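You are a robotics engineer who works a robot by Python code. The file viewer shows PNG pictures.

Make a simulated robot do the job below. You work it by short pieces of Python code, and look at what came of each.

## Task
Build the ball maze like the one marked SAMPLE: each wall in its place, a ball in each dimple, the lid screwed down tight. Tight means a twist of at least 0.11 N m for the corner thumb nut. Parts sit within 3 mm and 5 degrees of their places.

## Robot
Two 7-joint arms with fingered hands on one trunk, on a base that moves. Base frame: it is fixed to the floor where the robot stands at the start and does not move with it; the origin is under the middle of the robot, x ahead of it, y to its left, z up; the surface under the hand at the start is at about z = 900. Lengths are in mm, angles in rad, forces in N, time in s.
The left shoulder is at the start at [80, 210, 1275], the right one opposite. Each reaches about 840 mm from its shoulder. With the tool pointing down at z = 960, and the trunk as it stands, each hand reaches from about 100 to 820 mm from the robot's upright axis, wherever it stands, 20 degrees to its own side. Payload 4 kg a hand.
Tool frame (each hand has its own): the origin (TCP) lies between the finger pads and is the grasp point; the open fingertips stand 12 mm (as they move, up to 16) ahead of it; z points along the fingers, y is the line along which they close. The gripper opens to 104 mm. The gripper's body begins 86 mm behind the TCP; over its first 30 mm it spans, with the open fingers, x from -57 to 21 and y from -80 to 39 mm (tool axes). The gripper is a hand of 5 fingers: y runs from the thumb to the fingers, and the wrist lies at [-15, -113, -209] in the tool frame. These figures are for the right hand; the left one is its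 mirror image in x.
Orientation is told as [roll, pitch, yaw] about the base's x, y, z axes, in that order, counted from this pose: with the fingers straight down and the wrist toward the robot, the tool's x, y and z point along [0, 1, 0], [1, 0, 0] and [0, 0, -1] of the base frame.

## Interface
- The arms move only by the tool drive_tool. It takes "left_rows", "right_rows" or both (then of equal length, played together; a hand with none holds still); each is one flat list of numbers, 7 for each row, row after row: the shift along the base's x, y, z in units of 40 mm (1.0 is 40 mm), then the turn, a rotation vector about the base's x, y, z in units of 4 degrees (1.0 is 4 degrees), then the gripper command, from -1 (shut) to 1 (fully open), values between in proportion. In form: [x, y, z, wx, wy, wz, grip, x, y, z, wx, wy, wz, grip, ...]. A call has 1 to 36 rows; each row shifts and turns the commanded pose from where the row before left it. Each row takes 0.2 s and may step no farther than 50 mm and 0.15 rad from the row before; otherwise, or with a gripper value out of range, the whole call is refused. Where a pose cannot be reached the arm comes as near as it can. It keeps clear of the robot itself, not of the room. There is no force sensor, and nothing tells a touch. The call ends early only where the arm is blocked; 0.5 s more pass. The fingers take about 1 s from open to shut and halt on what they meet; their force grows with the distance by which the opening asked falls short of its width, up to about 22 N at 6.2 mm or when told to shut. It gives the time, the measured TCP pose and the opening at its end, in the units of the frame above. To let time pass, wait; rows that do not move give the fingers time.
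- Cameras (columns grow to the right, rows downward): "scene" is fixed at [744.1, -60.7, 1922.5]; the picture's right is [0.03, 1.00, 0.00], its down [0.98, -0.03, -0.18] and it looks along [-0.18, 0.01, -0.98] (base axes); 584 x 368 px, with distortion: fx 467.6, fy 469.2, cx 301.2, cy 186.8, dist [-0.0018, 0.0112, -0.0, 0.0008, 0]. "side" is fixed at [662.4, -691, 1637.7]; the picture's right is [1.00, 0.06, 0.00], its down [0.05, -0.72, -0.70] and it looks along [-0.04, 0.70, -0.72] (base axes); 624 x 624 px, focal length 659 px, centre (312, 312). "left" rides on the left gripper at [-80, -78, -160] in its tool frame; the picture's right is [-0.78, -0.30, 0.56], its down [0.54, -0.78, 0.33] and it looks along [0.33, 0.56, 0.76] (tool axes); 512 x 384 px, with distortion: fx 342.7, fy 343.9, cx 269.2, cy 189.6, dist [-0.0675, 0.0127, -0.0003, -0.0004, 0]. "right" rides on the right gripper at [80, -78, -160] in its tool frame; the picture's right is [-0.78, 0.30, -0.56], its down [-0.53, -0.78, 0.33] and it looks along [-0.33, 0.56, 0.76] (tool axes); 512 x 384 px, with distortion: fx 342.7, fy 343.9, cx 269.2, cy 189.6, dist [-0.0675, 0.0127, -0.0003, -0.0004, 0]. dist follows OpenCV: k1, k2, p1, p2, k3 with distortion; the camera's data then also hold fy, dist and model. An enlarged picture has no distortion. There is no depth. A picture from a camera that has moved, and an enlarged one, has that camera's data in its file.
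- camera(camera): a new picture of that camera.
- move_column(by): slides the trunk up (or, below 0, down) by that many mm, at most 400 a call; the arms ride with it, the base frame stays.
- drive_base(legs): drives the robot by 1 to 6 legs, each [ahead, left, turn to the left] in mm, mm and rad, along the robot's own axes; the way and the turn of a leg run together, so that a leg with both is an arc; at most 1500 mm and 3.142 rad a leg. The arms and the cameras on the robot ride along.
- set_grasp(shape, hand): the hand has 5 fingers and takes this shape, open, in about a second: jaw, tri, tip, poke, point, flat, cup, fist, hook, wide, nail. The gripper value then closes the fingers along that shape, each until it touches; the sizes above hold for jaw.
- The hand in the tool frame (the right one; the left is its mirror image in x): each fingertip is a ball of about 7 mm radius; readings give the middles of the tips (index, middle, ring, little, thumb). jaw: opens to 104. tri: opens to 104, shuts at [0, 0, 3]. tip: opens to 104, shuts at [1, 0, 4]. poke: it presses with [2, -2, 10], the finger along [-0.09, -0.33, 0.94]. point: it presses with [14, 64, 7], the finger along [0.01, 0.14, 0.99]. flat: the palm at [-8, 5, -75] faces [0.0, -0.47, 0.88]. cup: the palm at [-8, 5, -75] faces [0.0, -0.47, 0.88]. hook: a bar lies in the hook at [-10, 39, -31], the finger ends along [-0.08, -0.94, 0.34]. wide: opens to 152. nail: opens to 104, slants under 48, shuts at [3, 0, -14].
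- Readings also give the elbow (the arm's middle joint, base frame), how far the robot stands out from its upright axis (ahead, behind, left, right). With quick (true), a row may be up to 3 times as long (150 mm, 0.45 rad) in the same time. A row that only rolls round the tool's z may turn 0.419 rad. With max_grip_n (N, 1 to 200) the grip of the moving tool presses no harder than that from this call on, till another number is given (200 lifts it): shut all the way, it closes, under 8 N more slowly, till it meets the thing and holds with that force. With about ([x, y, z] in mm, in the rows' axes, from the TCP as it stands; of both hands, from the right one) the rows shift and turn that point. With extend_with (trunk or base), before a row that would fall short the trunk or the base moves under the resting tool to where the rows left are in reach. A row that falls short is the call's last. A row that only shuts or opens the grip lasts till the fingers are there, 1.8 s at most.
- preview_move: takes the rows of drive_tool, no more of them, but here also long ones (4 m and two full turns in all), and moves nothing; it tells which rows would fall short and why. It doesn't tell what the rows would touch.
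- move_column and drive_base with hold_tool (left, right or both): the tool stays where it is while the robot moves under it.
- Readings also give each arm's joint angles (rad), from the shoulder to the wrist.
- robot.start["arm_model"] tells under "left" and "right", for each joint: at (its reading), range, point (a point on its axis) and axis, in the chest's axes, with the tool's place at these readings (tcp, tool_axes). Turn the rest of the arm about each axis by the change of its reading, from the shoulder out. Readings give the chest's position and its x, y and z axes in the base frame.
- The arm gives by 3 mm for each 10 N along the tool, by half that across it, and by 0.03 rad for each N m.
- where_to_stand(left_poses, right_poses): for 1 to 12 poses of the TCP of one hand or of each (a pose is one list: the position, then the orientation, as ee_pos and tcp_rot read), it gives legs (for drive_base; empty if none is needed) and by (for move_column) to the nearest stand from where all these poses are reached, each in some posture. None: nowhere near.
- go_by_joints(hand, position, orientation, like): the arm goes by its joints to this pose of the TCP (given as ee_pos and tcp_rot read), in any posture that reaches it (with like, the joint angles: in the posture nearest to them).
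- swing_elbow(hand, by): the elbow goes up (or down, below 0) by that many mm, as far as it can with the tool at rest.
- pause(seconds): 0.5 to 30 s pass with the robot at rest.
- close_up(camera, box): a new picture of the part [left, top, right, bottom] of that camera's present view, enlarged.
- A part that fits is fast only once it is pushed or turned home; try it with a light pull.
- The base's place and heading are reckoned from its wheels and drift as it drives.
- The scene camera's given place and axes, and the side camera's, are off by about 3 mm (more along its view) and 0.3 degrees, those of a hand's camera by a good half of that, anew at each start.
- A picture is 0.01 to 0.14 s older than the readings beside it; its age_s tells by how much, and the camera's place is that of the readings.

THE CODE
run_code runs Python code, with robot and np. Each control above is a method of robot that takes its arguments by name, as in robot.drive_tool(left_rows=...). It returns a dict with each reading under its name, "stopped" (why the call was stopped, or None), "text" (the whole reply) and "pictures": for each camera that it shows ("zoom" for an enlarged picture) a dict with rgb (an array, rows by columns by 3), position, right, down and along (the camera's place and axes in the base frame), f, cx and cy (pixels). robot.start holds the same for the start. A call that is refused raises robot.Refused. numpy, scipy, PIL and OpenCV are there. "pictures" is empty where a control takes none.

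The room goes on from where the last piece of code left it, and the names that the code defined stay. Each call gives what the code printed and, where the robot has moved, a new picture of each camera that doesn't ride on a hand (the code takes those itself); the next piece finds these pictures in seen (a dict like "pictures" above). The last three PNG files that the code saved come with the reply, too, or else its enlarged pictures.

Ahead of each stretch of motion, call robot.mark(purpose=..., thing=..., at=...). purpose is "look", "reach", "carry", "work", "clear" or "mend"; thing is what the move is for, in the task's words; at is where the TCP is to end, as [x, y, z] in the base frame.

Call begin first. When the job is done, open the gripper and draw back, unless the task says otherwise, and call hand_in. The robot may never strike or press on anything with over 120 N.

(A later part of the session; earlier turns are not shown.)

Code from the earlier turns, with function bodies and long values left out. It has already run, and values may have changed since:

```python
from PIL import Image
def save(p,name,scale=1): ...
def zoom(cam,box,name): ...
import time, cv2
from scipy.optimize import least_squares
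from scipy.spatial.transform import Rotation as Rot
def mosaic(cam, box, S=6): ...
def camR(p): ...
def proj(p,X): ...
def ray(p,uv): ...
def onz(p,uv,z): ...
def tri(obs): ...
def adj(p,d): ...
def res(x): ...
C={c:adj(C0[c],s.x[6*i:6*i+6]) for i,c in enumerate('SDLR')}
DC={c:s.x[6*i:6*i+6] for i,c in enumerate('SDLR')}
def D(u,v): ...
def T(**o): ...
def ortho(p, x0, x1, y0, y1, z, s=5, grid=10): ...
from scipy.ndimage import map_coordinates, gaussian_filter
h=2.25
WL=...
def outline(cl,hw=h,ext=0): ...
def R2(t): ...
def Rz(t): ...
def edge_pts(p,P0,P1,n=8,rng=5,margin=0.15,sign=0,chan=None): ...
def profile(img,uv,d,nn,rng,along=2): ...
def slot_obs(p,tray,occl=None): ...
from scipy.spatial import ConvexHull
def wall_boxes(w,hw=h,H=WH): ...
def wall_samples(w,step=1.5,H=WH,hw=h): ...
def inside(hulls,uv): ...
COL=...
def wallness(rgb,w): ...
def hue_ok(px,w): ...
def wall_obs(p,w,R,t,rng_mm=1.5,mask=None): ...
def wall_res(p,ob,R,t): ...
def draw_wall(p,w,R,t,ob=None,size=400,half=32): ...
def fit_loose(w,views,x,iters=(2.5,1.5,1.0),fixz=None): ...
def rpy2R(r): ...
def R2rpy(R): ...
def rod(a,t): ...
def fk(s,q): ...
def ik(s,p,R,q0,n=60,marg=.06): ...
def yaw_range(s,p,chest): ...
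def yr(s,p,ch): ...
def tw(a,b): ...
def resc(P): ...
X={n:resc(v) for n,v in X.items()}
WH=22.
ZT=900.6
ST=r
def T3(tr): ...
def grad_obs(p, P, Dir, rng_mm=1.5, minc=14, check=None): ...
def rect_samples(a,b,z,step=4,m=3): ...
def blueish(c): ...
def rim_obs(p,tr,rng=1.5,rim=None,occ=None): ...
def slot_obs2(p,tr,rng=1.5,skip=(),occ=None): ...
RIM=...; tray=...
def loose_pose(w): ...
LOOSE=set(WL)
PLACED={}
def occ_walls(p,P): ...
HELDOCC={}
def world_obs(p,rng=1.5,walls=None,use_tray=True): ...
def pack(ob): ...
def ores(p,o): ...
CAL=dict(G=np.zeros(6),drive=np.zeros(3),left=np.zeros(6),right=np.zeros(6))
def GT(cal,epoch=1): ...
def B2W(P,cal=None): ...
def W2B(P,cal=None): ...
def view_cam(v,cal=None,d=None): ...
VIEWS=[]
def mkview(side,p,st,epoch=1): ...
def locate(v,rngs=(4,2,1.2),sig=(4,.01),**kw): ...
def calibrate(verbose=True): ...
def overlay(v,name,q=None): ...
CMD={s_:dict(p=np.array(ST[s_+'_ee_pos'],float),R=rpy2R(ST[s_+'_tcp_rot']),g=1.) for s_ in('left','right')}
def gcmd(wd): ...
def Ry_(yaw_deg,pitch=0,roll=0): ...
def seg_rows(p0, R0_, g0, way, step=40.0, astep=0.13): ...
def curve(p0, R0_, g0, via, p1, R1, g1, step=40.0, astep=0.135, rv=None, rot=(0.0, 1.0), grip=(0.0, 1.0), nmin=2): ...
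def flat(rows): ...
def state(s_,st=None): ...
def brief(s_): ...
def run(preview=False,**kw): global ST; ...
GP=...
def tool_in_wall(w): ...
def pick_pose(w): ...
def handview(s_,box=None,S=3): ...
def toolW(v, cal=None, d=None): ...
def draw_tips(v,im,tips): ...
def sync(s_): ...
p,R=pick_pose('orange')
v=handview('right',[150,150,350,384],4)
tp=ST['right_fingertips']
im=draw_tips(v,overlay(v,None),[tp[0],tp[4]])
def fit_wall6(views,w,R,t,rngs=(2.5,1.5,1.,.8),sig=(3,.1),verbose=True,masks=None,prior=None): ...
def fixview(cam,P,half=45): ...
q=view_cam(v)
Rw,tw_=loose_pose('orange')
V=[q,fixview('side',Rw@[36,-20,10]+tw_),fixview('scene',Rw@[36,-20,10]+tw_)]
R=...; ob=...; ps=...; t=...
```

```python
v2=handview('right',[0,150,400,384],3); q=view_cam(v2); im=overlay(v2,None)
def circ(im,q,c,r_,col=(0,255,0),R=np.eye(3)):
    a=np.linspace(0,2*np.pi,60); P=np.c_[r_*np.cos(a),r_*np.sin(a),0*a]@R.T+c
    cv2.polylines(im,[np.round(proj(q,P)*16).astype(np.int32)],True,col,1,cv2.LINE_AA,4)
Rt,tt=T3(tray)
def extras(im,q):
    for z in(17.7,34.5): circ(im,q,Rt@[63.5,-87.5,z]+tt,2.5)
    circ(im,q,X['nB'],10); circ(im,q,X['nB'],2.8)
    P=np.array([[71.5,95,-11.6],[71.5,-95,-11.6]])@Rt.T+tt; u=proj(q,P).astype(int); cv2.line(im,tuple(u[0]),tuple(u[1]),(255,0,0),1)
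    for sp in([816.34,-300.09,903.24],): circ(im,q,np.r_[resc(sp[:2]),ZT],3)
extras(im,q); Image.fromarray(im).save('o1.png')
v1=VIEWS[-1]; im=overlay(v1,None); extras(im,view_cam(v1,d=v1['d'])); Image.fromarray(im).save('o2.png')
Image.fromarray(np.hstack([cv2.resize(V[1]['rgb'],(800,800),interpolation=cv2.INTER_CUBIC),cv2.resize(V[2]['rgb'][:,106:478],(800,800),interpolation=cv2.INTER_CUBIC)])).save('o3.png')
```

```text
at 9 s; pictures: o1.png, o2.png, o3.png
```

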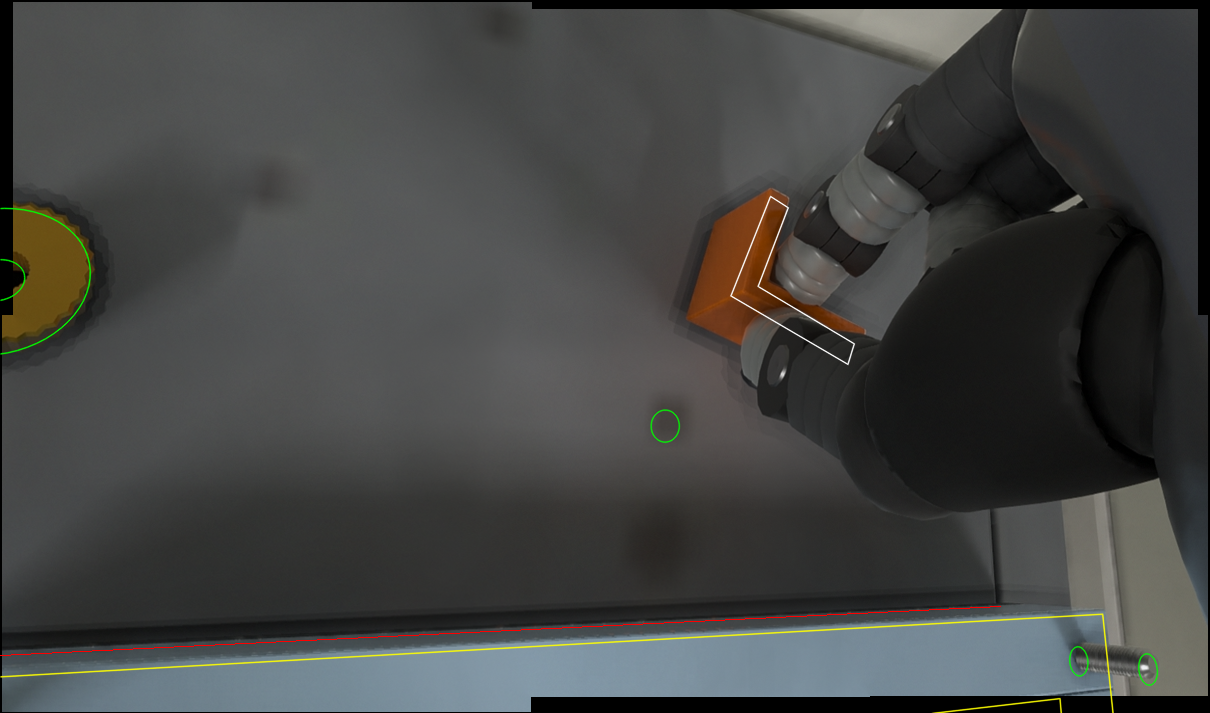

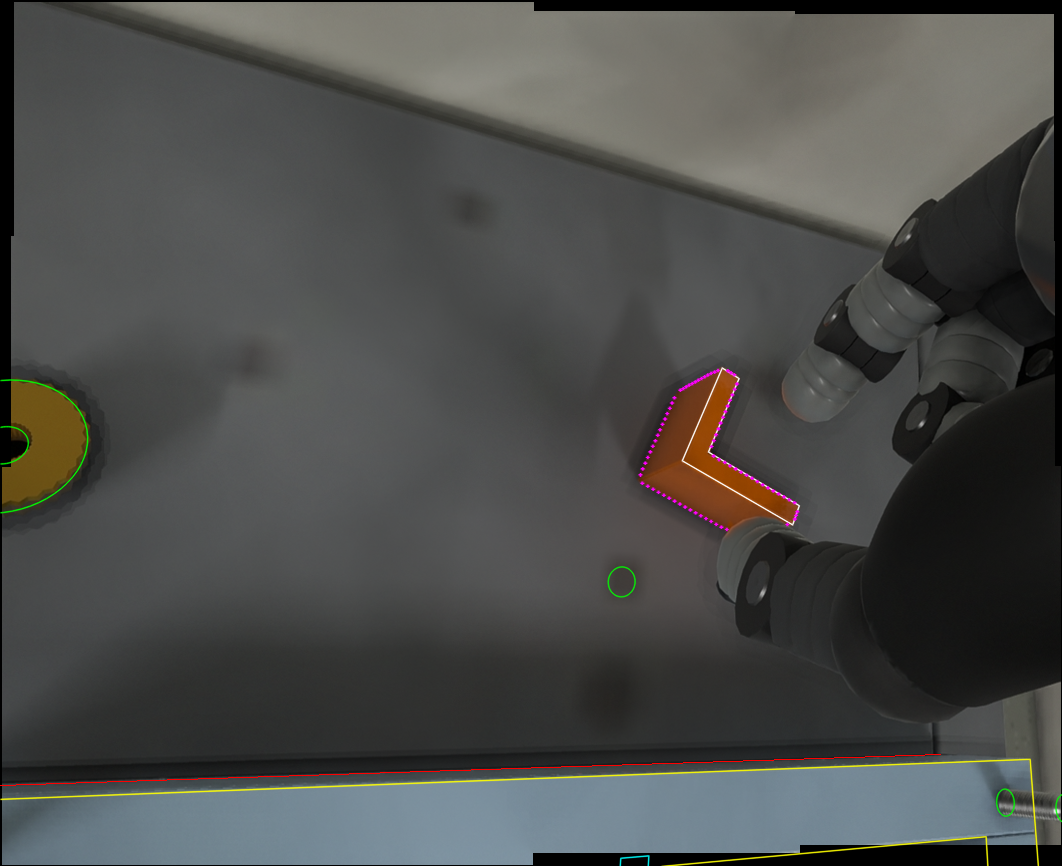

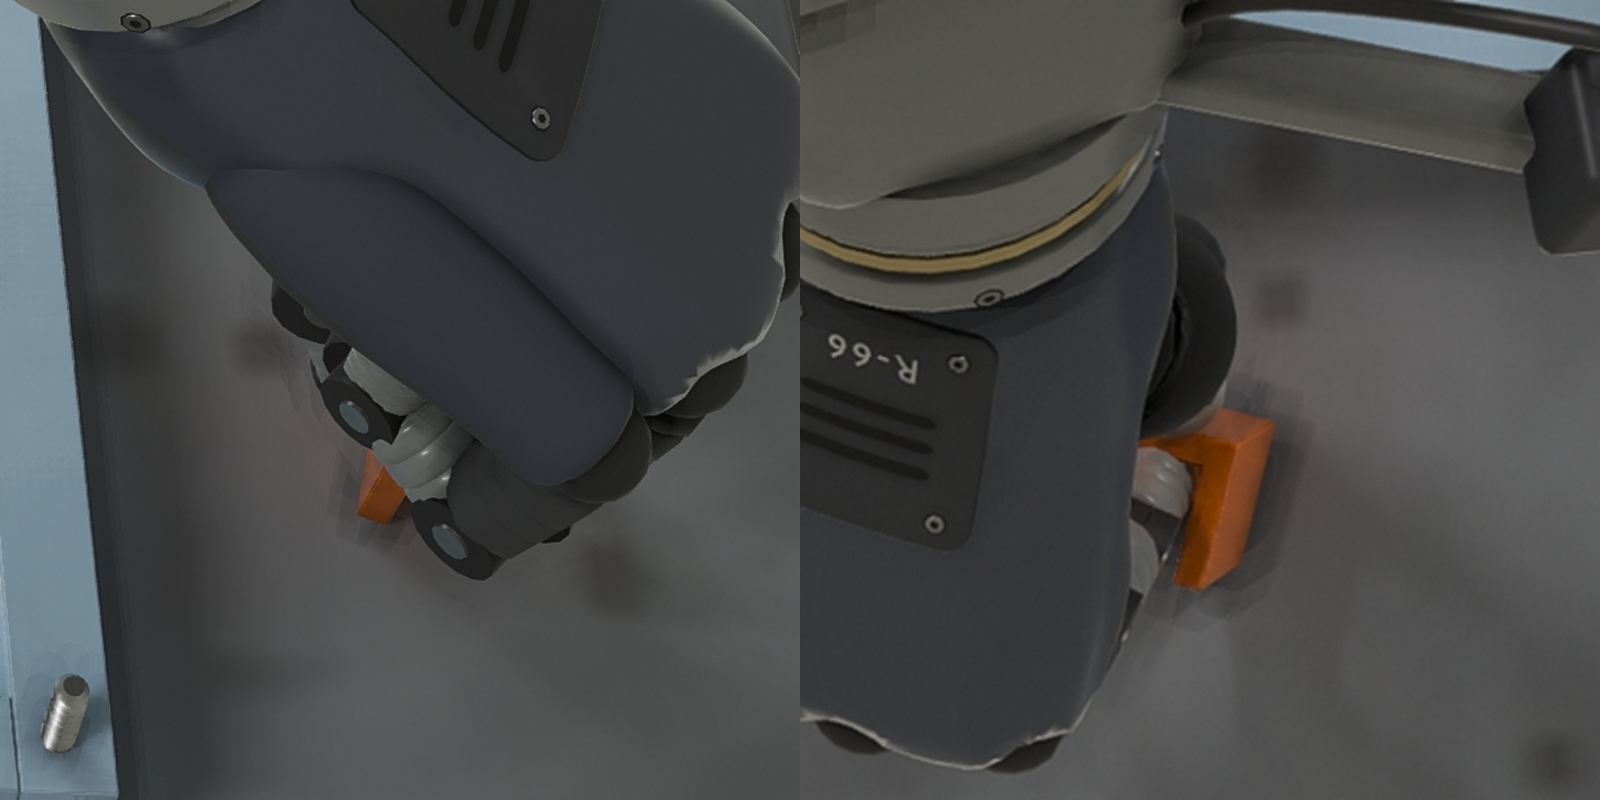

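```python
allv=[(C['S'],'S'),(C['D'],'D')]+[(view_cam(v_,d=v_['d']),'H%d'%i) for i,v_ in enumerate(VIEWS)]
data=[]
for w in WL:
    if w=='black': continue
    R,t=loose_pose(w); o=outline(WL[w]); cl=np.array(WL[w],float)
    for p_,nm in allv:
        if ((R@np.r_[cl[1],10]+t-p_['position'])@camR(p_)[2])<60: continue
        ob=wall_obs(p_,w,R,t,1.0)
        if len(ob)<45: continue
        e=wall_res(p_,ob,R,t); ob=[o_ for o_,x in zip(ob,e) if abs(x)<.7]
        P=np.array([o_[0] for o_ in ob]); n=np.array([o_[2] for o_ in ob]); ppm=np.array([o_[3] for o_ in ob]); e=wall_res(p_,ob,R,t)
        # displacement of each sample for: thickness, end length, top, bottom
        o1=outline(WL[w],h+1); o2=outline(WL[w],h,1); dh=[];de=[]
        for q_ in P:
            A,B=o,np.roll(o,-1,0); tt_=np.clip(((q_[:2]-A)*(B-A)).sum(1)/((B-A)**2).sum(1),0,1); i=np.argmin(np.linalg.norm(A+(B-A)*tt_[:,None]-q_[:2],axis=1)); j=(i+1)%len(o)
            dh.append([*((o1[i]-o[i])*(1-tt_[i])+(o1[j]-o[j])*tt_[i]),0]); de.append([*((o2[i]-o[i])*(1-tt_[i])+(o2[j]-o[j])*tt_[i]),0])
        u0=proj(p_,P@R.T+t); J=[((proj(p_,(P+dd)@R.T+t)-u0)*n).sum(1)/ppm for dd in(np.array(dh),np.array(de),np.outer(P[:,2]/WH,[0,0,1]))]
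        data.append((w,nm,e,np.array(J).T,n))
for sel in(lambda nm:nm in'SD',lambda nm:nm[0]=='H',lambda nm:True):
    dd=[d_ for d_ in data if sel(d_[1])]; A=[];b=[]
    for i,(w,nm,e,J,n) in enumerate(dd):
        M=np.zeros((len(e),4+2*len(dd))); M[:,:3]=J; M[:,3]=1; M[:,4+2*i:6+2*i]=n; A.append(M); b.append(-e)
    A=np.vstack(A); b=np.concatenate(b); s=least_squares(lambda x:A@x-b,np.zeros(A.shape[1]),jac=lambda x:A,loss='soft_l1',f_scale=.08)
    print(len(dd),'dhw,dend,dH,round',s.x[:4],'rms',np.std(s.fun),np.median(np.abs(s.fun)))
```

```text
18 dhw,dend,dH,round [-0.45 -0.29 -0.61  0.56] rms 0.17465838667021852 0.07501713915542871
18 dhw,dend,dH,round [ 0.02  0.11 -0.24  0.04] rms 0.16012507494346054 0.0834559102038533
36 dhw,dend,dH,round [-0.05  0.05 -0.25  0.11] rms 0.17038235771431917 0.08395818199030995
at 9 s; pictures: none, as the robot has not moved
```

```python
WH=21.8
wall_boxes.__defaults__=(h,WH); wall_samples.__defaults__=(1.5,WH,h)
SLOT=5.0   # slot depth
def held_world(v,H,d=None):
    R,t=toolW(v,d=d); return R@H[0],R@H[1]+t
def tray_obs(p,rng):
    R,t=T3(tray); return pack([(R@o[0]+t,o[1],o[2],o[3],'tray') for o in rim_obs(p,tray,rng,occ=occ_walls)+slot_obs2(p,tray,rng,skip=PLACED,occ=occ_walls)])
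def fit_held(v,w,H,fixed=(),rngs=(3,2,1.2,.9),sigH=(2.,.08),sigd=(.8,.004),show='o1.png',walls=(),quiet=False):
    global HELDOCC
    c=np.array([0,0,4.]); x=np.r_[v['d'],np.zeros(6),.08,np.zeros(2*len(fixed))]; sc_=np.r_[[1,1,1,.003,.003,.003],[1,1,1,.03,.03,.03],.1,np.ones(2*len(fixed))]
    def Hx(x): Rd=Rot.from_rotvec(x[9:12]).as_matrix(); return Rd@H[0],Rd@(H[1]-c)+c+x[6:9]
    def fx(i,x): p=dict(fixed[i]); p['position']=p['position']+x[13+2*i:15+2*i]@camR(p)[:2]; return p
    for rg in rngs:
        q=view_cam(v,d=x[:6]); Wp=held_world(v,Hx(x),x[:6]); HELDOCC={w:Wp}
        ow=world_obs(q,rg,walls=list(walls)); oh=wall_obs(q,w,*Wp,rg); of=[wall_obs(fx(i,x),w,*Wp,rg) for i in range(len(fixed))]; ot=[tray_obs(p,.9) for p in fixed]
        def rs(x):
            q=view_cam(v,d=x[:6]); Wp=held_world(v,Hx(x),x[:6])
            r=[ores(q,ow)/.25,(wall_res(q,oh,*Wp)+x[12])/.2]
            for i in range(len(fixed)): r+=[(wall_res(fx(i,x),of[i],*Wp)+.1)/.3,ores(fx(i,x),ot[i])/.5]
            return np.concatenate(r)
        def full(x):
            r=rs(x); r=np.sign(r)*np.sqrt(2*(np.sqrt(1+r*r)-1)) if rg>1.5 else np.sign(r)*np.sqrt(np.log1p(r*r))
            return np.r_[r,x[:3]/sigd[0],x[3:6]/sigd[1],x[6:9]/sigH[0],x[9:12]/sigH[1],(x[12]-.08)/.05,x[13:]/.25]
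        s=least_squares(full,x,x_scale=sc_); x=s.x
    HELDOCC={}
    v['d']=x[:6]; e=ores(view_cam(v,d=x[:6]),ow); v['obs']={k_:np.array(a)[np.abs(e)<.6] for k_,a in ow.items()}
    H2=Hx(x); Wp=held_world(v,H2); cov=np.linalg.inv(s.jac.T@s.jac)
    def foot(x): R,t=held_world(v,Hx(x),x[:6]); return R@np.r_[np.mean(WL[w],0),0]+t
    Jf=np.array([(foot(x+np.eye(len(x))[i]*sc_[i]*.01)-foot(x))/(sc_[i]*.01) for i in range(len(x))]).T
    q=view_cam(v,d=x[:6])
    print('view d',x[:3],np.degrees(x[3:6]),'n world',len(e),'rms %.2f'%(np.median(np.abs(e))*1.48 if len(e) else 0),'| in hand moved',x[6:9],np.degrees(x[9:12]),'n',len(oh),[len(o) for o in of],'rms',np.array([np.median(np.abs(wall_res(p_,o,*Wp)+.08))*1.48 if o else 0 for p_,o in zip([q]+[fx(i,x) for i in range(len(fixed))],[oh]+of)]),'foot sd',np.sqrt(np.diag(Jf@cov@Jf.T)))
    if show:
        ims=[draw_wall(p_,w,*Wp,o,size=500,half=36) for p_,o in zip([q]+[fx(i,x) for i in range(len(fixed))],[oh]+of)]; Image.fromarray(np.hstack(ims)).save(show)
    return H2,Wp
def report(w,Wp):
    R,t=T3(tray); Rr=R.T@Wp[0]; tr=R.T@(Wp[1]-t); cl=np.c_[np.array(WL[w],float),np.zeros(len(WL[w]))]
    print(w,'against slot: turn',np.degrees(Rot.from_matrix(Rr).as_rotvec()),'foot offsets',(cl@Rr.T+tr-cl).round(2).tolist())
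R,t=toolW(v); H=(R.T@ps[0],R.T@(ps[1]-[0,0,2]-t))
H,Wp=fit_held(v,'orange',H,V[1:],sigd=(1.,.004))
print(H[1],Wp[0].T@(toolW(v)[1]-Wp[1]),np.degrees(R2rpy(Wp[0].T@toolW(v)[0])))
```

```text
view d [-0.78 -0.01 -1.26] [0.04 0.06 0.03] n world 0 rms 0.00 | in hand moved [-0.27  0.78 -0.69] [ 0.6  -0.34  0.94] n 68 [15, 54] rms [0.07 0.15 0.07] foot sd [0.15 0.2  0.51]
[ 20.53 -37.89  17.99] [ 34.99 -23.6   19.98] [-0.34 -2.86 -5.06]
at 9 s; pictures: o1.png
```

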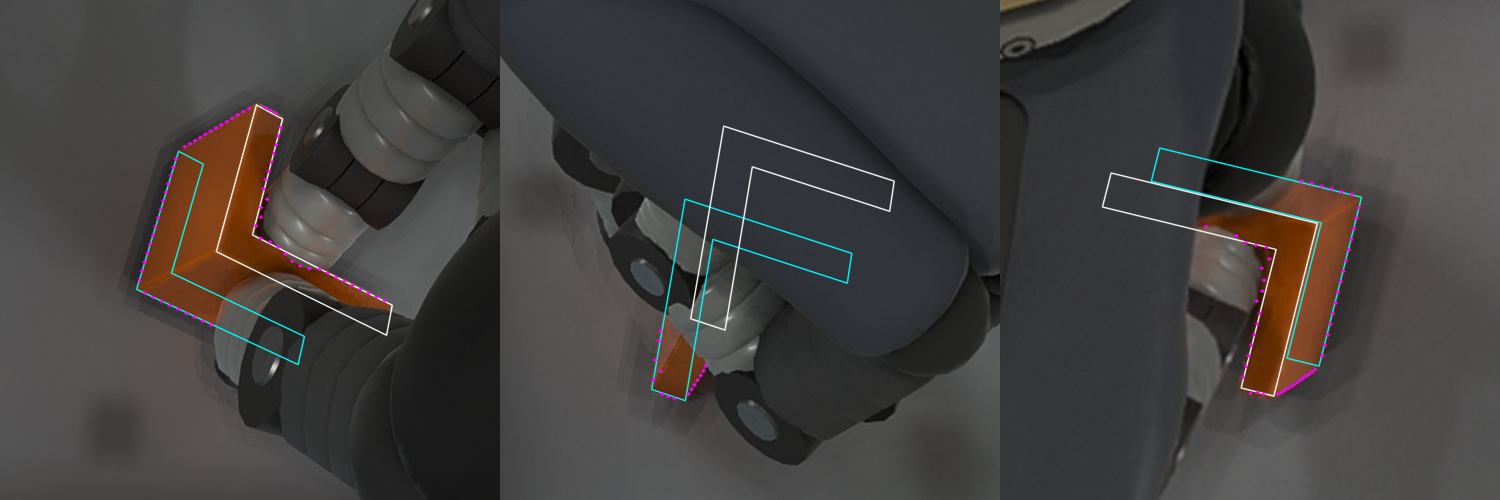

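```python
def slot_tool(H,off=(0,0,0)):
    # tool pose (robot's frame) that puts the wall's foot at 'off' from the slot's mouth
    R,t=T3(tray); Rt=R@H[0].T; pt=t+R@np.array(off,float)-Rt@H[1]; Rg,_=GT(CAL); return W2B(pt),Rg.T@Rt
def hop(s_,p1,R1,g1,up=18,down=26,top=985,rv=None,step=42,grip=(0,1),side=(0,0,0)):
    c=CMD[s_]; a=c['p']+[0,0,up]; b=p1+[0,0,down]
    way=[(a,c['R'],c['g'],max(1,int(np.ceil(up/16))))] if up else []
    way+=curve(a,c['R'],c['g'],[np.r_[a[:2],max(top,a[2]+10)]+side,np.r_[b[:2],max(top,b[2]+10)]+side],b,R1,g1,step=step,rv=rv,rot=(.05,.92),grip=grip)
    if down: way+=[(p1+[0,0,down*.4],R1,g1,1),(p1,R1,g1,1)]
    return way
LOOSE.discard('orange')
p,R=slot_tool(H,(-2,0,3.5)); sync('right'); CMD['right']['p']=CMD['right']['p']+[-.5,0,-1]
way=hop('right',p,R,-1,up=22); print(np.array([w_[0] for w_ in way]))
robot.mark(purpose='carry',thing='orange wall',at=p.round(1).tolist())
run(right=way)
v=handview('right',[40,130,340,384],4); Wp=held_world(v,H); cW=Wp[0]@[36,-20,10]+Wp[1]; FX=[fixview('side',cW),fixview('scene',cW)]
H,Wp=fit_held(v,'orange',H,FX,sigH=(.7,.03)); report('orange',Wp); overlay(v,'o2.png');
```

```text
[[ 834.6  -315.9   946.3 ]
 [ 825.03 -315.93  965.08]
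 [ 793.15 -316.04  976.91]
 [ 759.12 -316.16  975.35]
 [ 743.42 -316.21  962.59]
 [ 743.42 -316.21  946.99]
 [ 743.42 -316.21  936.59]]
right t 11.4 pos [ 742.  -316.7  935.7] rot [-0.46 -2.81 -3.32] err [-1.42 -0.49 -0.89] [-0.11  0.03  0.18] w 3.0 tips [1.2, 6.8, 3.3] [0.6, -7.3, 3.0] elbow [365.0, -432.7, 1013.7] q [ 0.28  0.56 -0.62  1.49  0.04 -1.32  0.44] chest [151.8, -172.4, 1274.8]  
view d [-0.67 -1.29 -0.51] [-0.09  0.21  0.13] n world 215 rms 0.01 | in hand moved [0.25 1.14 0.79] [0.11 0.28 0.37] n 67 [7, 28] rms [0.1  0.43 0.25] foot sd [0.09 0.11 0.19]
orange against slot: turn [ 0.11  0.32 -0.04] foot offsets [[-3.05, -1.57, 1.26], [-3.05, -1.55, 1.37], [-3.07, -1.55, 1.32]]
at 11 s; pictures: scene, side, o1.png, o2.png
```

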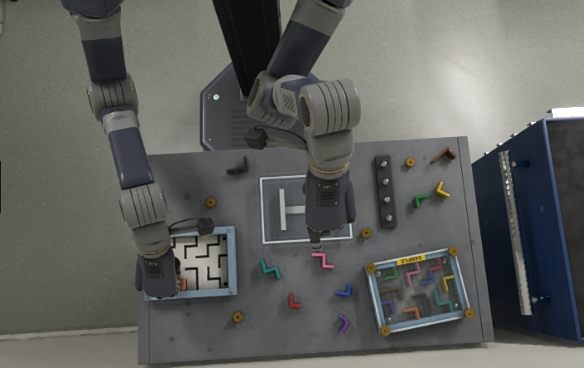

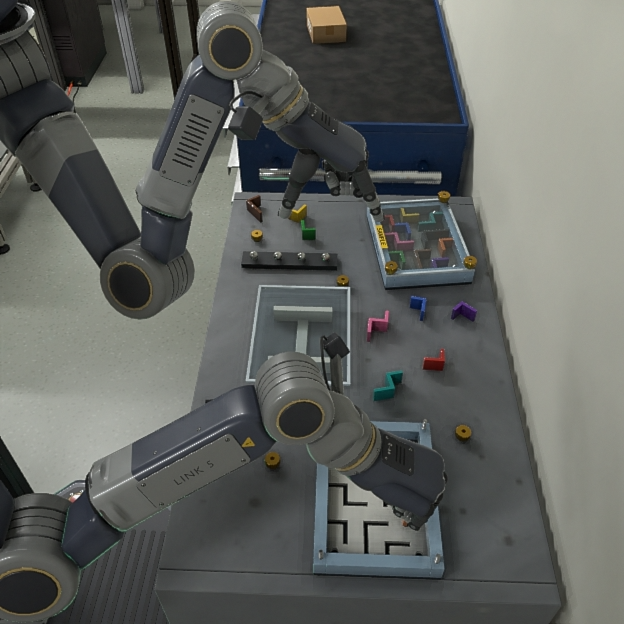

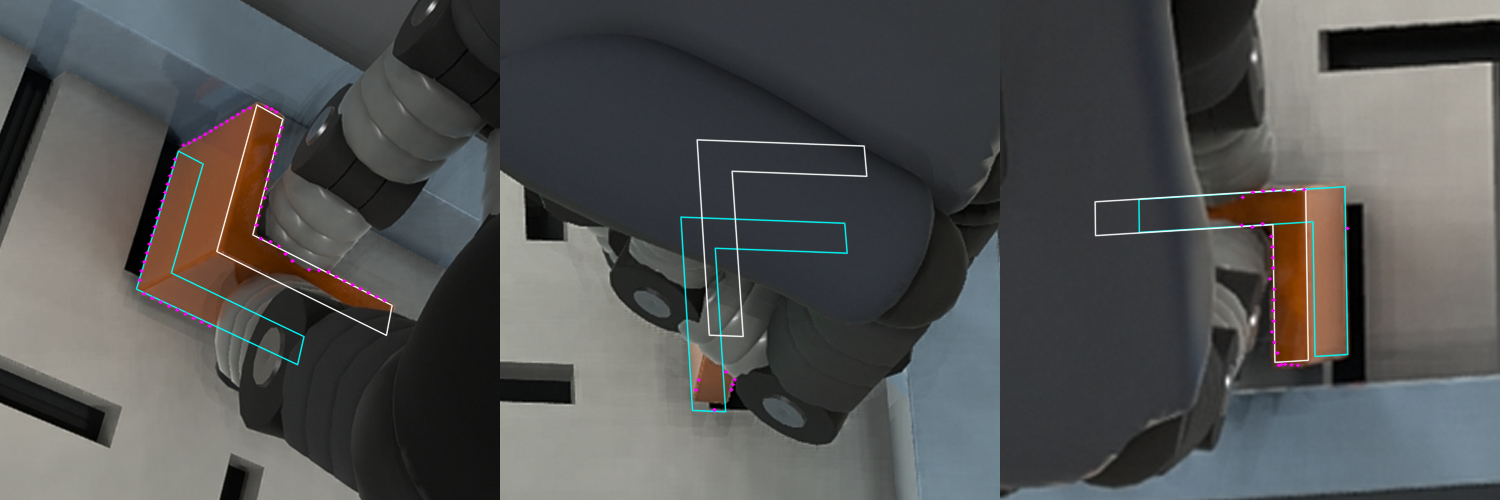

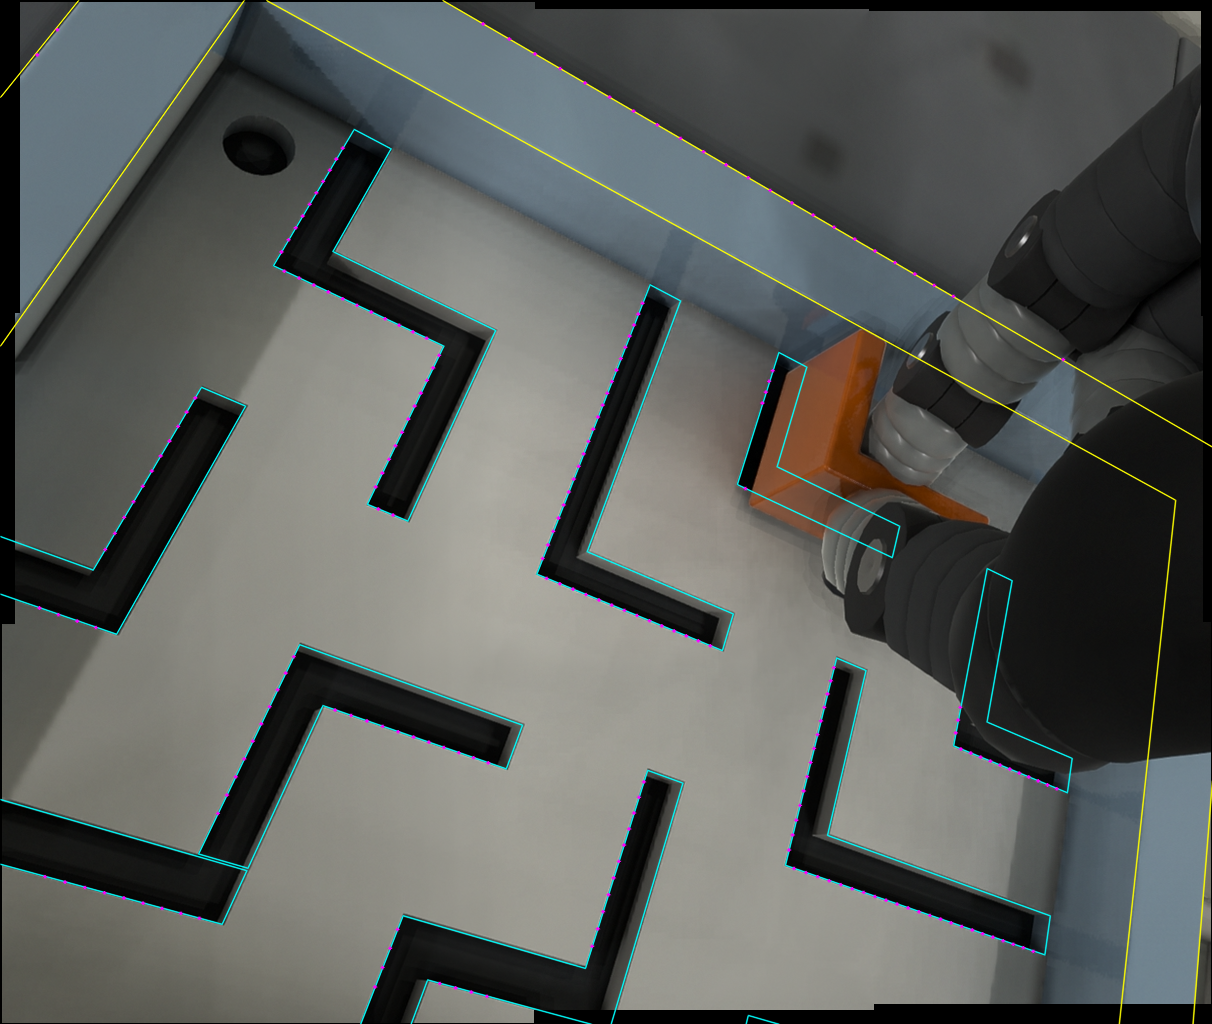

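```python
def chroma(px,w):
    l=np.log(px+6.); l=l-l.mean(-1,keepdims=True); c=np.log(np.array(COL[w],float)+6); c-=c.mean(); c/=np.linalg.norm(c)
    a=l@c; return a,a/(np.linalg.norm(l,axis=-1)+1e-6)
def wall_obs(p,w,R,t,rng_mm=1.5,mask=None):
    S=wall_samples(w); P=S[:,:3]@R.T+t; uv=proj(p,P); d=proj(p,P+S[:,3:6]@R.T)-uv
    ok=np.linalg.norm(d,axis=1); ppm=p['f']/((P.mean(0)-p['position'])@camR(p)[2]); d/=ok[:,None]; nn=np.c_[-d[:,1],d[:,0]]
    hulls=[ConvexHull(proj(p,b@R.T+t)).equations for b in wall_boxes(w)]
    i1=inside(hulls,uv+nn*.3); i2=inside(hulls,uv-nn*.3); nn[i1]*=-1
    sel=(i1!=i2)&(ok>.25*ppm)&~inside(hulls,uv+nn*1.8*ppm)&inside(hulls,uv-nn*1.5*ppm)
    H_,W_=p['rgb'].shape[:2]; rg=rng_mm*ppm; m=rg+2*ppm+4
    sel&=(uv[:,0]>m)&(uv[:,1]>m)&(uv[:,0]<W_-m)&(uv[:,1]<H_-m)
    # hidden behind the tray's rim or under its floor?
    Rt,tt=T3(tray); Q=(P-tt)@Rt; cam=(p['position']-tt)@Rt; q2=Q[:,:2]+(cam[:2]-Q[:,:2])*((RIM[4]-Q[:,2])/(cam[2]-Q[:,2]))[:,None]
    ins=(np.abs(Q[:,:2])<[60,84]).all(1); sel&=~(ins&(Q[:,2]<RIM[4])&(np.abs(q2)>RIM[2:4]-.5).any(1))&~(ins&(Q[:,2]<.3))
    for w2,(R2_,t2) in PLACED.items():
        if w2==w: continue
        for b in wall_boxes(w2,hw=2.8):
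            bw=b@R2_.T+t2; lo,hi=b.min(0),b.max(0); o_=(P-t2)@R2_; dv=(p['position']-P)@R2_
            with np.errstate(divide='ignore',invalid='ignore'): ta,tb=(lo-o_)/dv,(hi-o_)/dv
            sel&=~(np.maximum(np.minimum(ta,tb).max(1),0)<np.maximum(ta,tb).min(1))
    if not sel.any(): return []
    if '_b' not in p: p['_b']=cv2.GaussianBlur(p['rgb'].astype(np.float32),(0,0),.8)
    obs=[]; k_=max(int(.55*ppm*4),9)
    for i in np.where(sel)[0]:
        ts,pr=profile(p['_b'],uv[i],d[i],nn[i],rg+k_/4,max(1,int(.4*ppm)))
        if pr.max(1).min()<1: continue
        ci,co=pr[:-2*k_],pr[2*k_:]
        if w=='black':
            good=(ci.mean(1)<75)&(np.ptp(ci,axis=1)<14)&(co.mean(1)>1.35*ci.mean(1)+4)
        else:
            ai,hi_=chroma(ci,w); ao,_=chroma(co,w); good=(hi_>.88)&(ai>.2)&(ao<.55*ai)&(ai-ao>.17)
        g=np.linalg.norm(np.gradient(pr,axis=0),axis=1)[k_:-k_]; g2=g*good; j=g2.argmax()
        if g2[j]==0 or j==0 or j==len(g)-1 or g[j-1]>g[j] or g[j+1]>g[j]: continue
        ci,co=ci[j],co[j]
        if np.linalg.norm(ci-co)<12: continue
        a=(pr[j:j+2*k_+1]-co)@(ci-co)/((ci-co)@(ci-co)); e=ts[j]+np.clip(a,0,1).sum()*.25-.125
        obs.append((S[i,:3],uv[i]+nn[i]*e,nn[i],ppm,co))
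    return obs
H,Wp=fit_held(v,'orange',H,FX,sigH=(2,.03),rngs=(2,2,1.5,1.2,.9)); report('orange',Wp)
Image.fromarray(np.hstack([draw_wall(p_,'orange',*Wp,wall_obs(p_,'orange',*Wp,1.),size=800,half=22) for p_ in FX])).save('o2.png')
```

```text
view d [-0.68 -1.29 -0.49] [-0.09  0.21  0.13] n world 215 rms 0.01 | in hand moved [-0.    0.05  0.  ] [0.15 0.16 0.11] n 64 [14, 60] rms [0.16 0.41 0.45] foot sd [0.08 0.1  0.17]
orange against slot: turn [ 0.29  0.45 -0.15] foot offsets [[-3.02, -1.56, 1.26], [-3.02, -1.51, 1.42], [-3.09, -1.51, 1.29]]
at 11 s; pictures: o1.png, o2.png
```

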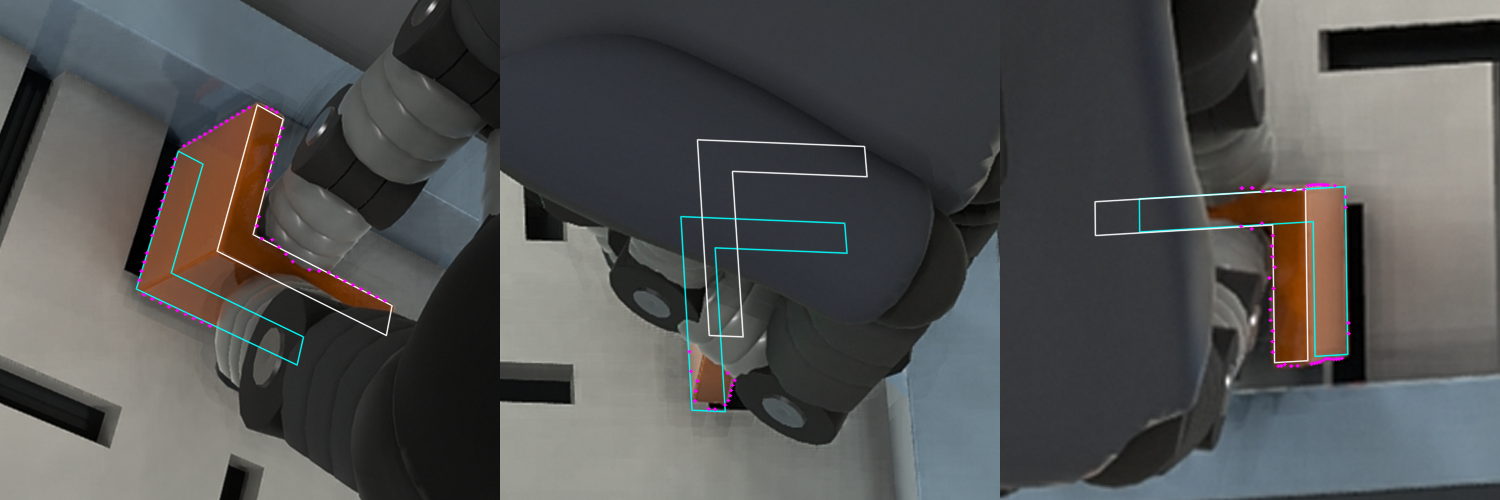

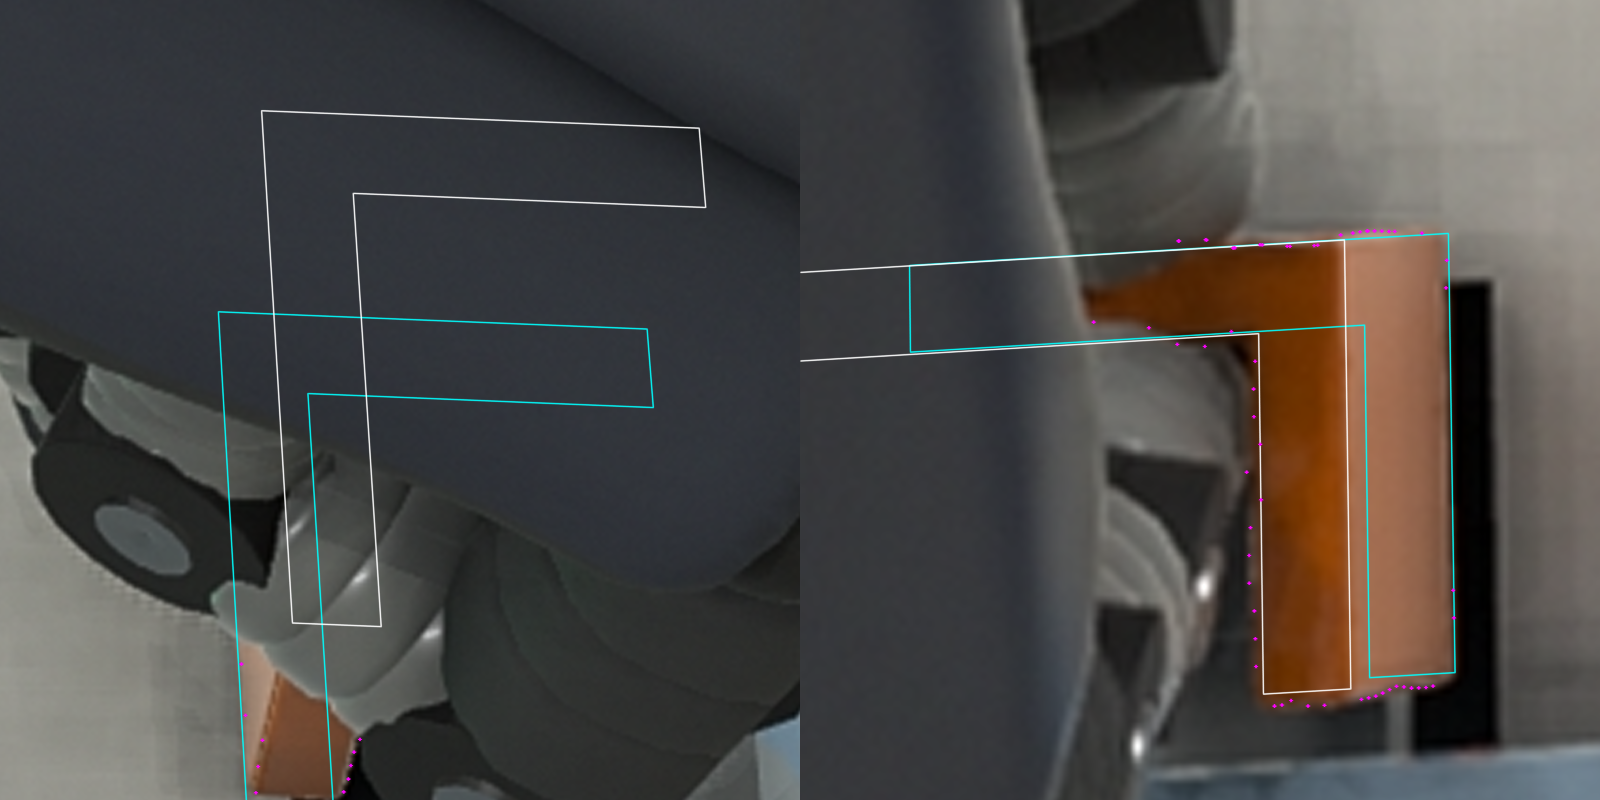

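```python
def crop(p,P,half,size=700,draw=None):
    c=proj(p,P)[0]; ppm=p['f']/((np.array(P)-p['position'])@camR(p)[2]); s=size/(2*half*ppm)
    q=dict(p); q.pop('_b',None); M=np.array([[s,0,size/2-s*c[0]],[0,s,size/2-s*c[1]]])
    q['rgb']=cv2.warpAffine(p['rgb'],M,(size,size),flags=cv2.INTER_CUBIC); q['f']=p['f']*s; q['cx']=p['cx']*s+M[0,2]; q['cy']=p['cy']*s+M[1,2]; return q
def lines(q,P,col,closed=True):
    cv2.polylines(q['rgb'],[np.round(proj(q,P)*16).astype(np.int32)],closed,col,1,cv2.LINE_AA,4)
Pf=Wp[0]@[36,-38,0]+Wp[1]; Rt,tt=T3(tray)
q1=crop(FX[0],Pf,14); q2=crop(FX[0],Pf,14); o=outline(WL['orange']); lines(q2,np.c_[o,0*o[:,0]]@Wp[0].T+Wp[1],(0,255,255)); o=outline(WL['orange'],2.78,.5); lines(q2,np.c_[o,0*o[:,0]]@Rt.T+tt,(255,255,0))
Image.fromarray(np.hstack([q1['rgb'],q2['rgb']])).save('o1.png')
pz=robot.close_up(camera='right',box=[195,215,280,300])['pictures']['zoom']; save(pz,'o2.png',2)
Rw,tw_=loose_pose('orange'); q1=crop(C['D'],Rw@[36,-30,5]+tw_,20); q2=crop(C['R'],Rw@[36,-20,10]+tw_,22); q3=crop(C['D'],loose_pose('red')[0]@[-36,50,8]+loose_pose('red')[1],20)
Image.fromarray(np.hstack([q1['rgb'],q2['rgb'],q3['rgb']])).save('o3.png')
```

```text
at 11 s; pictures: o1.png, o2.png
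```

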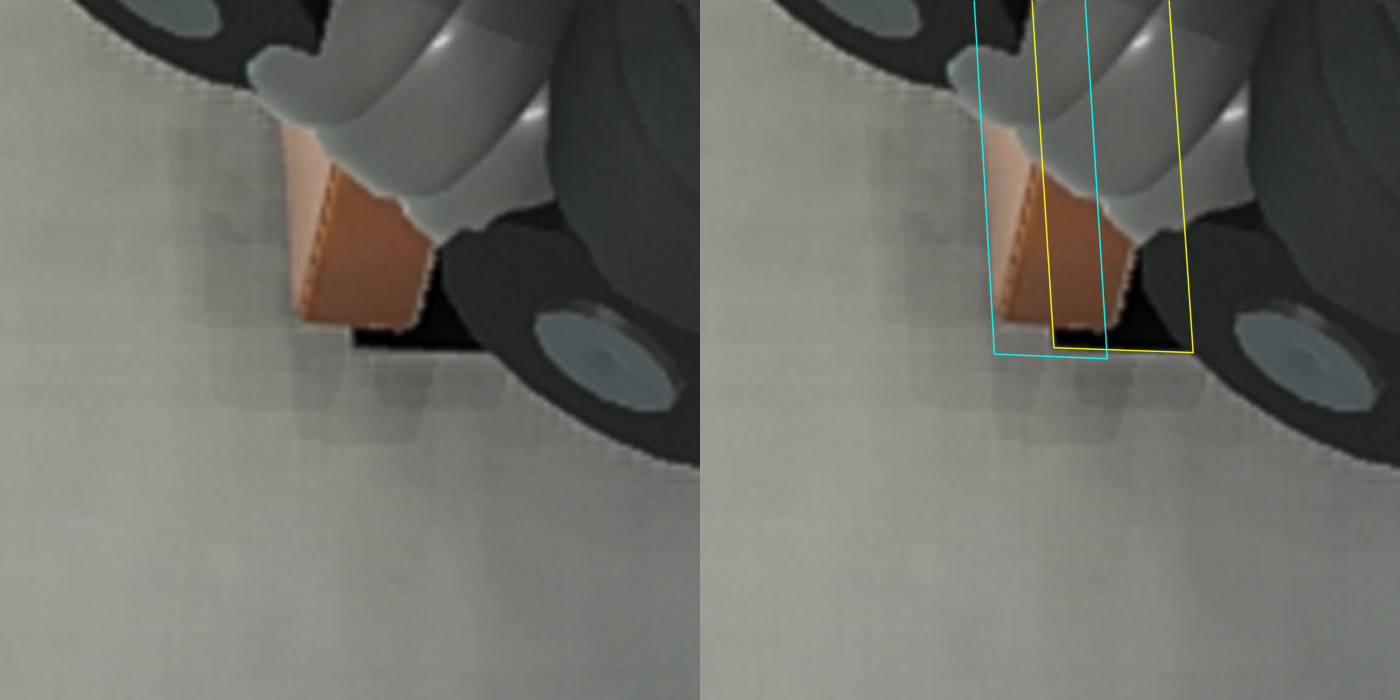

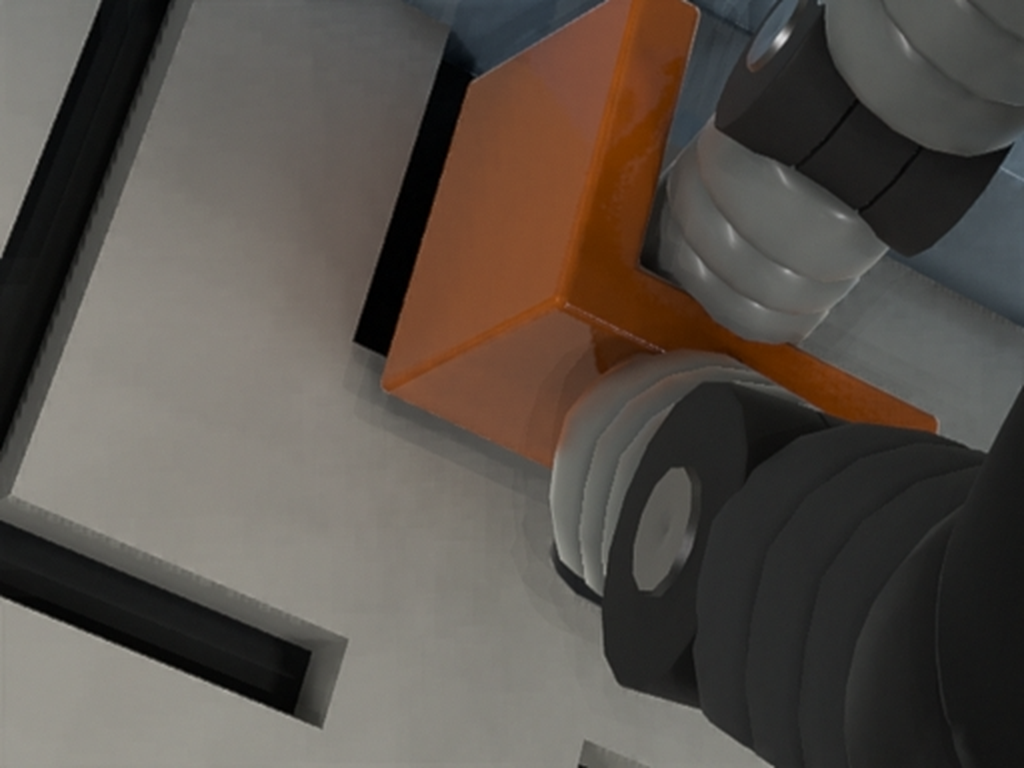

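```python
def shape_data(items):
    data=[]
    for w,(R,t),p_,nm in items:
        o=outline(WL[w]); cl=np.array(WL[w],float)
        if ((R@np.r_[cl[1],10]+t-p_['position'])@camR(p_)[2])<60: continue
        ob=wall_obs(p_,w,R,t,1.2)
        if len(ob)<45: continue
        e=wall_res(p_,ob,R,t); ob=[o_ for o_,x in zip(ob,e) if abs(x)<.9]
        P=np.array([o_[0] for o_ in ob]); n=np.array([o_[2] for o_ in ob]); ppm=np.array([o_[3] for o_ in ob]); e=wall_res(p_,ob,R,t)
        o1=outline(WL[w],h+1); o2=outline(WL[w],h,1); dh=[];de=[]
        for q_ in P:
            A,B=o,np.roll(o,-1,0); tt_=np.clip(((q_[:2]-A)*(B-A)).sum(1)/((B-A)**2).sum(1),0,1); i=np.argmin(np.linalg.norm(A+(B-A)*tt_[:,None]-q_[:2],axis=1)); j=(i+1)%len(o)
            dh.append([*((o1[i]-o[i])*(1-tt_[i])+(o1[j]-o[j])*tt_[i]),0]); de.append([*((o2[i]-o[i])*(1-tt_[i])+(o2[j]-o[j])*tt_[i]),0])
        u0=proj(p_,P@R.T+t); J=[((proj(p_,(P+dd)@R.T+t)-u0)*n).sum(1)/ppm for dd in(np.array(dh),np.array(de),np.outer(P[:,2]/WH,[0,0,1]))]
        rot=((proj(p_,(P+np.cross([0,0,.01],P-P.mean(0)))@R.T+t)-u0)*n).sum(1)/ppm*10
        data.append((w,nm,e,np.array(J).T,np.c_[n,rot]))
    return data
data=shape_data([(w,loose_pose(w),p_,nm) for w in WL if w!='black' for p_,nm in allv])
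for sel in(lambda nm:nm=='S',lambda nm:nm=='D',lambda nm:nm[0]=='H',lambda nm:True):
    dd=[d_ for d_ in data if sel(d_[1])]; A=[];b=[]
    for i,(w,nm,e,J,n) in enumerate(dd):
        M=np.zeros((len(e),4+3*len(dd))); M[:,:3]=J; M[:,3]=1; M[:,4+3*i:7+3*i]=n; A.append(M); b.append(-e)
    A=np.vstack(A); b=np.concatenate(b); s=least_squares(lambda x:A@x-b,np.zeros(A.shape[1]),jac=lambda x:A,loss='soft_l1',f_scale=.05); x=s.x
    print(len(dd),len(b),'thick %.2f end %.2f H %.2f r %.2f'%(2*(h+x[0]+x[3]),x[1]+x[3],WH+x[2]+2*x[3],x[3]),'rms',np.std(s.fun).round(3),np.median(np.abs(s.fun)).round(3))
# red seen straight from above
R,t=loose_pose('red'); a=np.linspace(-5,5,201)
for b_ in(42,50):
    uv=proj(C['S'],np.c_[-36+a,0*a+b_,0*a+11]@R.T+t); pr=np.stack([map_coordinates(C['S']['rgb'][...,c].astype(float),[uv[:,1],uv[:,0]],order=1) for c in range(3)],1)
    print(np.c_[a,pr][36:166:4].round(1).T)
```

```text
9 657 thick 4.73 end 0.24 H 22.53 r 0.52 rms 0.172 0.059
9 919 thick 4.81 end 0.25 H 22.63 r 0.69 rms 0.202 0.07
18 1800 thick 4.72 end 0.27 H 22.18 r 0.22 rms 0.124 0.059
36 3376 thick 4.71 end 0.22 H 22.21 r 0.24 rms 0.163 0.064
[[ -3.2  -3.   -2.8  -2.6  -2.4  -2.2  -2.   -1.8  -1.6  -1.4  -1.2  -1.   -0.8  -0.6  -0.4  -0.2   0.    0.2   0.4   0.6   0.8   1.    1.2   1.4   1.6   1.8
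    2.    2.2   2.4   2.6   2.8   3.    3.2]
 [ 64.   67.4  75.8  88.4 105.  122.2 130.9 138.  141.1 144.4 147.8 147.9 147.  147.2 147.4 147.8 147.7 147.1 147.  147.  146.4 145.8 144.9 144.6 144.9 143.8
  142.  137.6 132.  122.6 108.4  88.4  70.7]
 [ 62.   61.9  63.1  65.4  64.9  63.3  53.4  44.3  37.6  34.7  35.4  35.   34.2  34.1  34.1  34.7  34.7  34.1  33.9  33.7  34.   34.2  33.7  33.6  33.9  34.2
   34.6  36.8  39.9  46.5  50.3  50.8  48.4]
 [ 63.   62.9  63.5  64.8  63.6  61.4  50.3  40.   32.1  28.1  27.6  26.5  25.2  24.8  24.7  25.1  25.2  25.   25.   25.   25.2  25.2  24.7  24.7  25.2  25.7
   26.   29.1  33.1  40.5  45.3  47.   45.9]]
[[ -3.2  -3.   -2.8  -2.6  -2.4  -2.2  -2.   -1.8  -1.6  -1.4  -1.2  -1.   -0.8  -0.6  -0.4  -0.2   0.    0.2   0.4   0.6   0.8   1.    1.2   1.4   1.6   1.8
    2.    2.2   2.4   2.6   2.8   3.    3.2]
 [ 61.4  62.4  64.9  80.3  98.9 120.3 135.9 138.5 141.1 143.6 145.7 147.6 147.7 147.8 148.4 148.5 148.1 147.9 147.7 147.9 148.  148.  147.9 147.6 147.  146.1
  143.3 138.8 129.6 118.2 105.   89.7  73.8]
 [ 58.5  57.5  56.6  62.5  69.7  72.6  70.   54.9  44.3  37.2  35.1  34.3  34.1  34.1  34.5  34.5  34.1  33.9  33.7  34.   34.2  34.2  34.4  34.7  34.5  34.2
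   33.7  33.3  33.2  35.1  39.   42.1  45. ]
 [ 60.5  58.7  56.4  61.   67.1  68.2  64.2  48.3  36.9  29.3  26.9  26.   25.8  25.8  26.4  26.5  26.1  25.9  25.7  25.9  26.   26.2  26.1  25.8  25.5  25.2
   25.4  25.6  26.   29.1  34.6  39.8  44.9]]
at 11 s; pictures: none, as the robot has not moved
```

```python
WH=22.3; RR=.45; HW=2.37; EXT=.25; ZT=900.3
def wall_boxes(w,hw=None):
    core=hw is None; hw=HW-RR if core else hw; ex=EXT-RR if core else hw-h; zs=(RR,WH-RR) if core else (0,WH)
    cl=np.array(WL[w],float); B=[]
    for i in range(len(cl)-1):
        a,b=cl[i].copy(),cl[i+1].copy(); d=(b-a)/np.linalg.norm(b-a); n=np.array([-d[1],d[0]])
        a-=d*(hw if i>0 else ex); b+=d*(hw if i<len(cl)-2 else ex)
        B.append(np.array([[*p,z] for p in (a-n*hw,b-n*hw,b+n*hw,a+n*hw) for z in zs]))
    return B
def wall_samples(w,step=1.5):
    o=outline(WL[w],HW-RR,EXT-RR); S=[]
    for i in range(len(o)):
        A,B=o[i],o[(i+1)%len(o)]; L=np.linalg.norm(B-A); d=(B-A)/L
        for t in np.linspace(1.0,L-1.0,max(3,int(L/step))):
            for z in (RR,WH-RR): S.append([*(A+d*t),z,*d,0,1 if z>1 else 0])
        for z in np.arange(2,WH-1,step*1.5): S.append([*A,z,0,0,1,2])
    return np.array(S)
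import inspect
_wall_obs=wall_obs
def wall_res(p,ob,R,t):
    if not ob: return np.zeros(0)
    return ((proj(p,np.array([o[0] for o in ob])@R.T+t)-np.array([o[1] for o in ob]))*np.array([o[2] for o in ob])).sum(1)/np.array([o[3] for o in ob])
def wall_obs(p,w,R,t,rng_mm=1.5,mask=None):
    # edge points are drawn in by the rounding, onto the core box
    return [(o[0],o[1]-o[2]*o[3]*(RR-.08),o[2],o[3],o[4]) for o in _wall_obs(p,w,R,t,rng_mm+RR)]
H,Wp=fit_held(v,'orange',H,FX,sigH=(2,.03),rngs=(2,2,1.5,1.2,.9)); report('orange',Wp)
H1,Wp1=fit_held(v,'orange',H,[],sigH=(3,.05),rngs=(1.2,.9),show=None); report('orange',Wp1)
H1,Wp1=fit_held(v,'orange',H,FX[1:],sigH=(3,.05),rngs=(1.2,.9),show=None); report('orange',Wp1)
```

```text
view d [-0.68 -1.29 -0.5 ] [-0.08  0.2   0.13] n world 215 rms 0.02 | in hand moved [-0.1   0.06  0.34] [0.42 0.23 0.01] n 60 [12, 52] rms [0.18 1.03 0.29] foot sd [0.09 0.11 0.19]
orange against slot: turn [ 0.56  0.84 -0.15] foot offsets [[-3.07, -1.59, 0.82], [-3.07, -1.54, 1.12], [-3.14, -1.54, 0.87]]
view d [-0.69 -1.28 -0.49] [-0.1   0.19  0.13] n world 215 rms 0.01 | in hand moved [ 1.13 -1.43 -2.84] [-0.71 -0.56 -0.3 ] n 59 [] rms [0.05] foot sd [0.42 0.37 0.86]
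orange against slot: turn [-0.09  0.18  0.12] foot offsets [[-4.39, -0.39, 3.71], [-4.39, -0.44, 3.78], [-4.33, -0.44, 3.82]]
view d [-0.68 -1.29 -0.51] [-0.08  0.2   0.13] n world 215 rms 0.01 | in hand moved [-0.03  0.03  0.07] [0.15 0.01 0.03] n 60 [51] rms [0.17 0.28] foot sd [0.11 0.12 0.22]
orange against slot: turn [ 0.58  0.99 -0.18] foot offsets [[-3.08, -1.64, 0.69], [-3.08, -1.57, 1.05], [-3.17, -1.57, 0.78]]
at 11 s; pictures: o1.png
```

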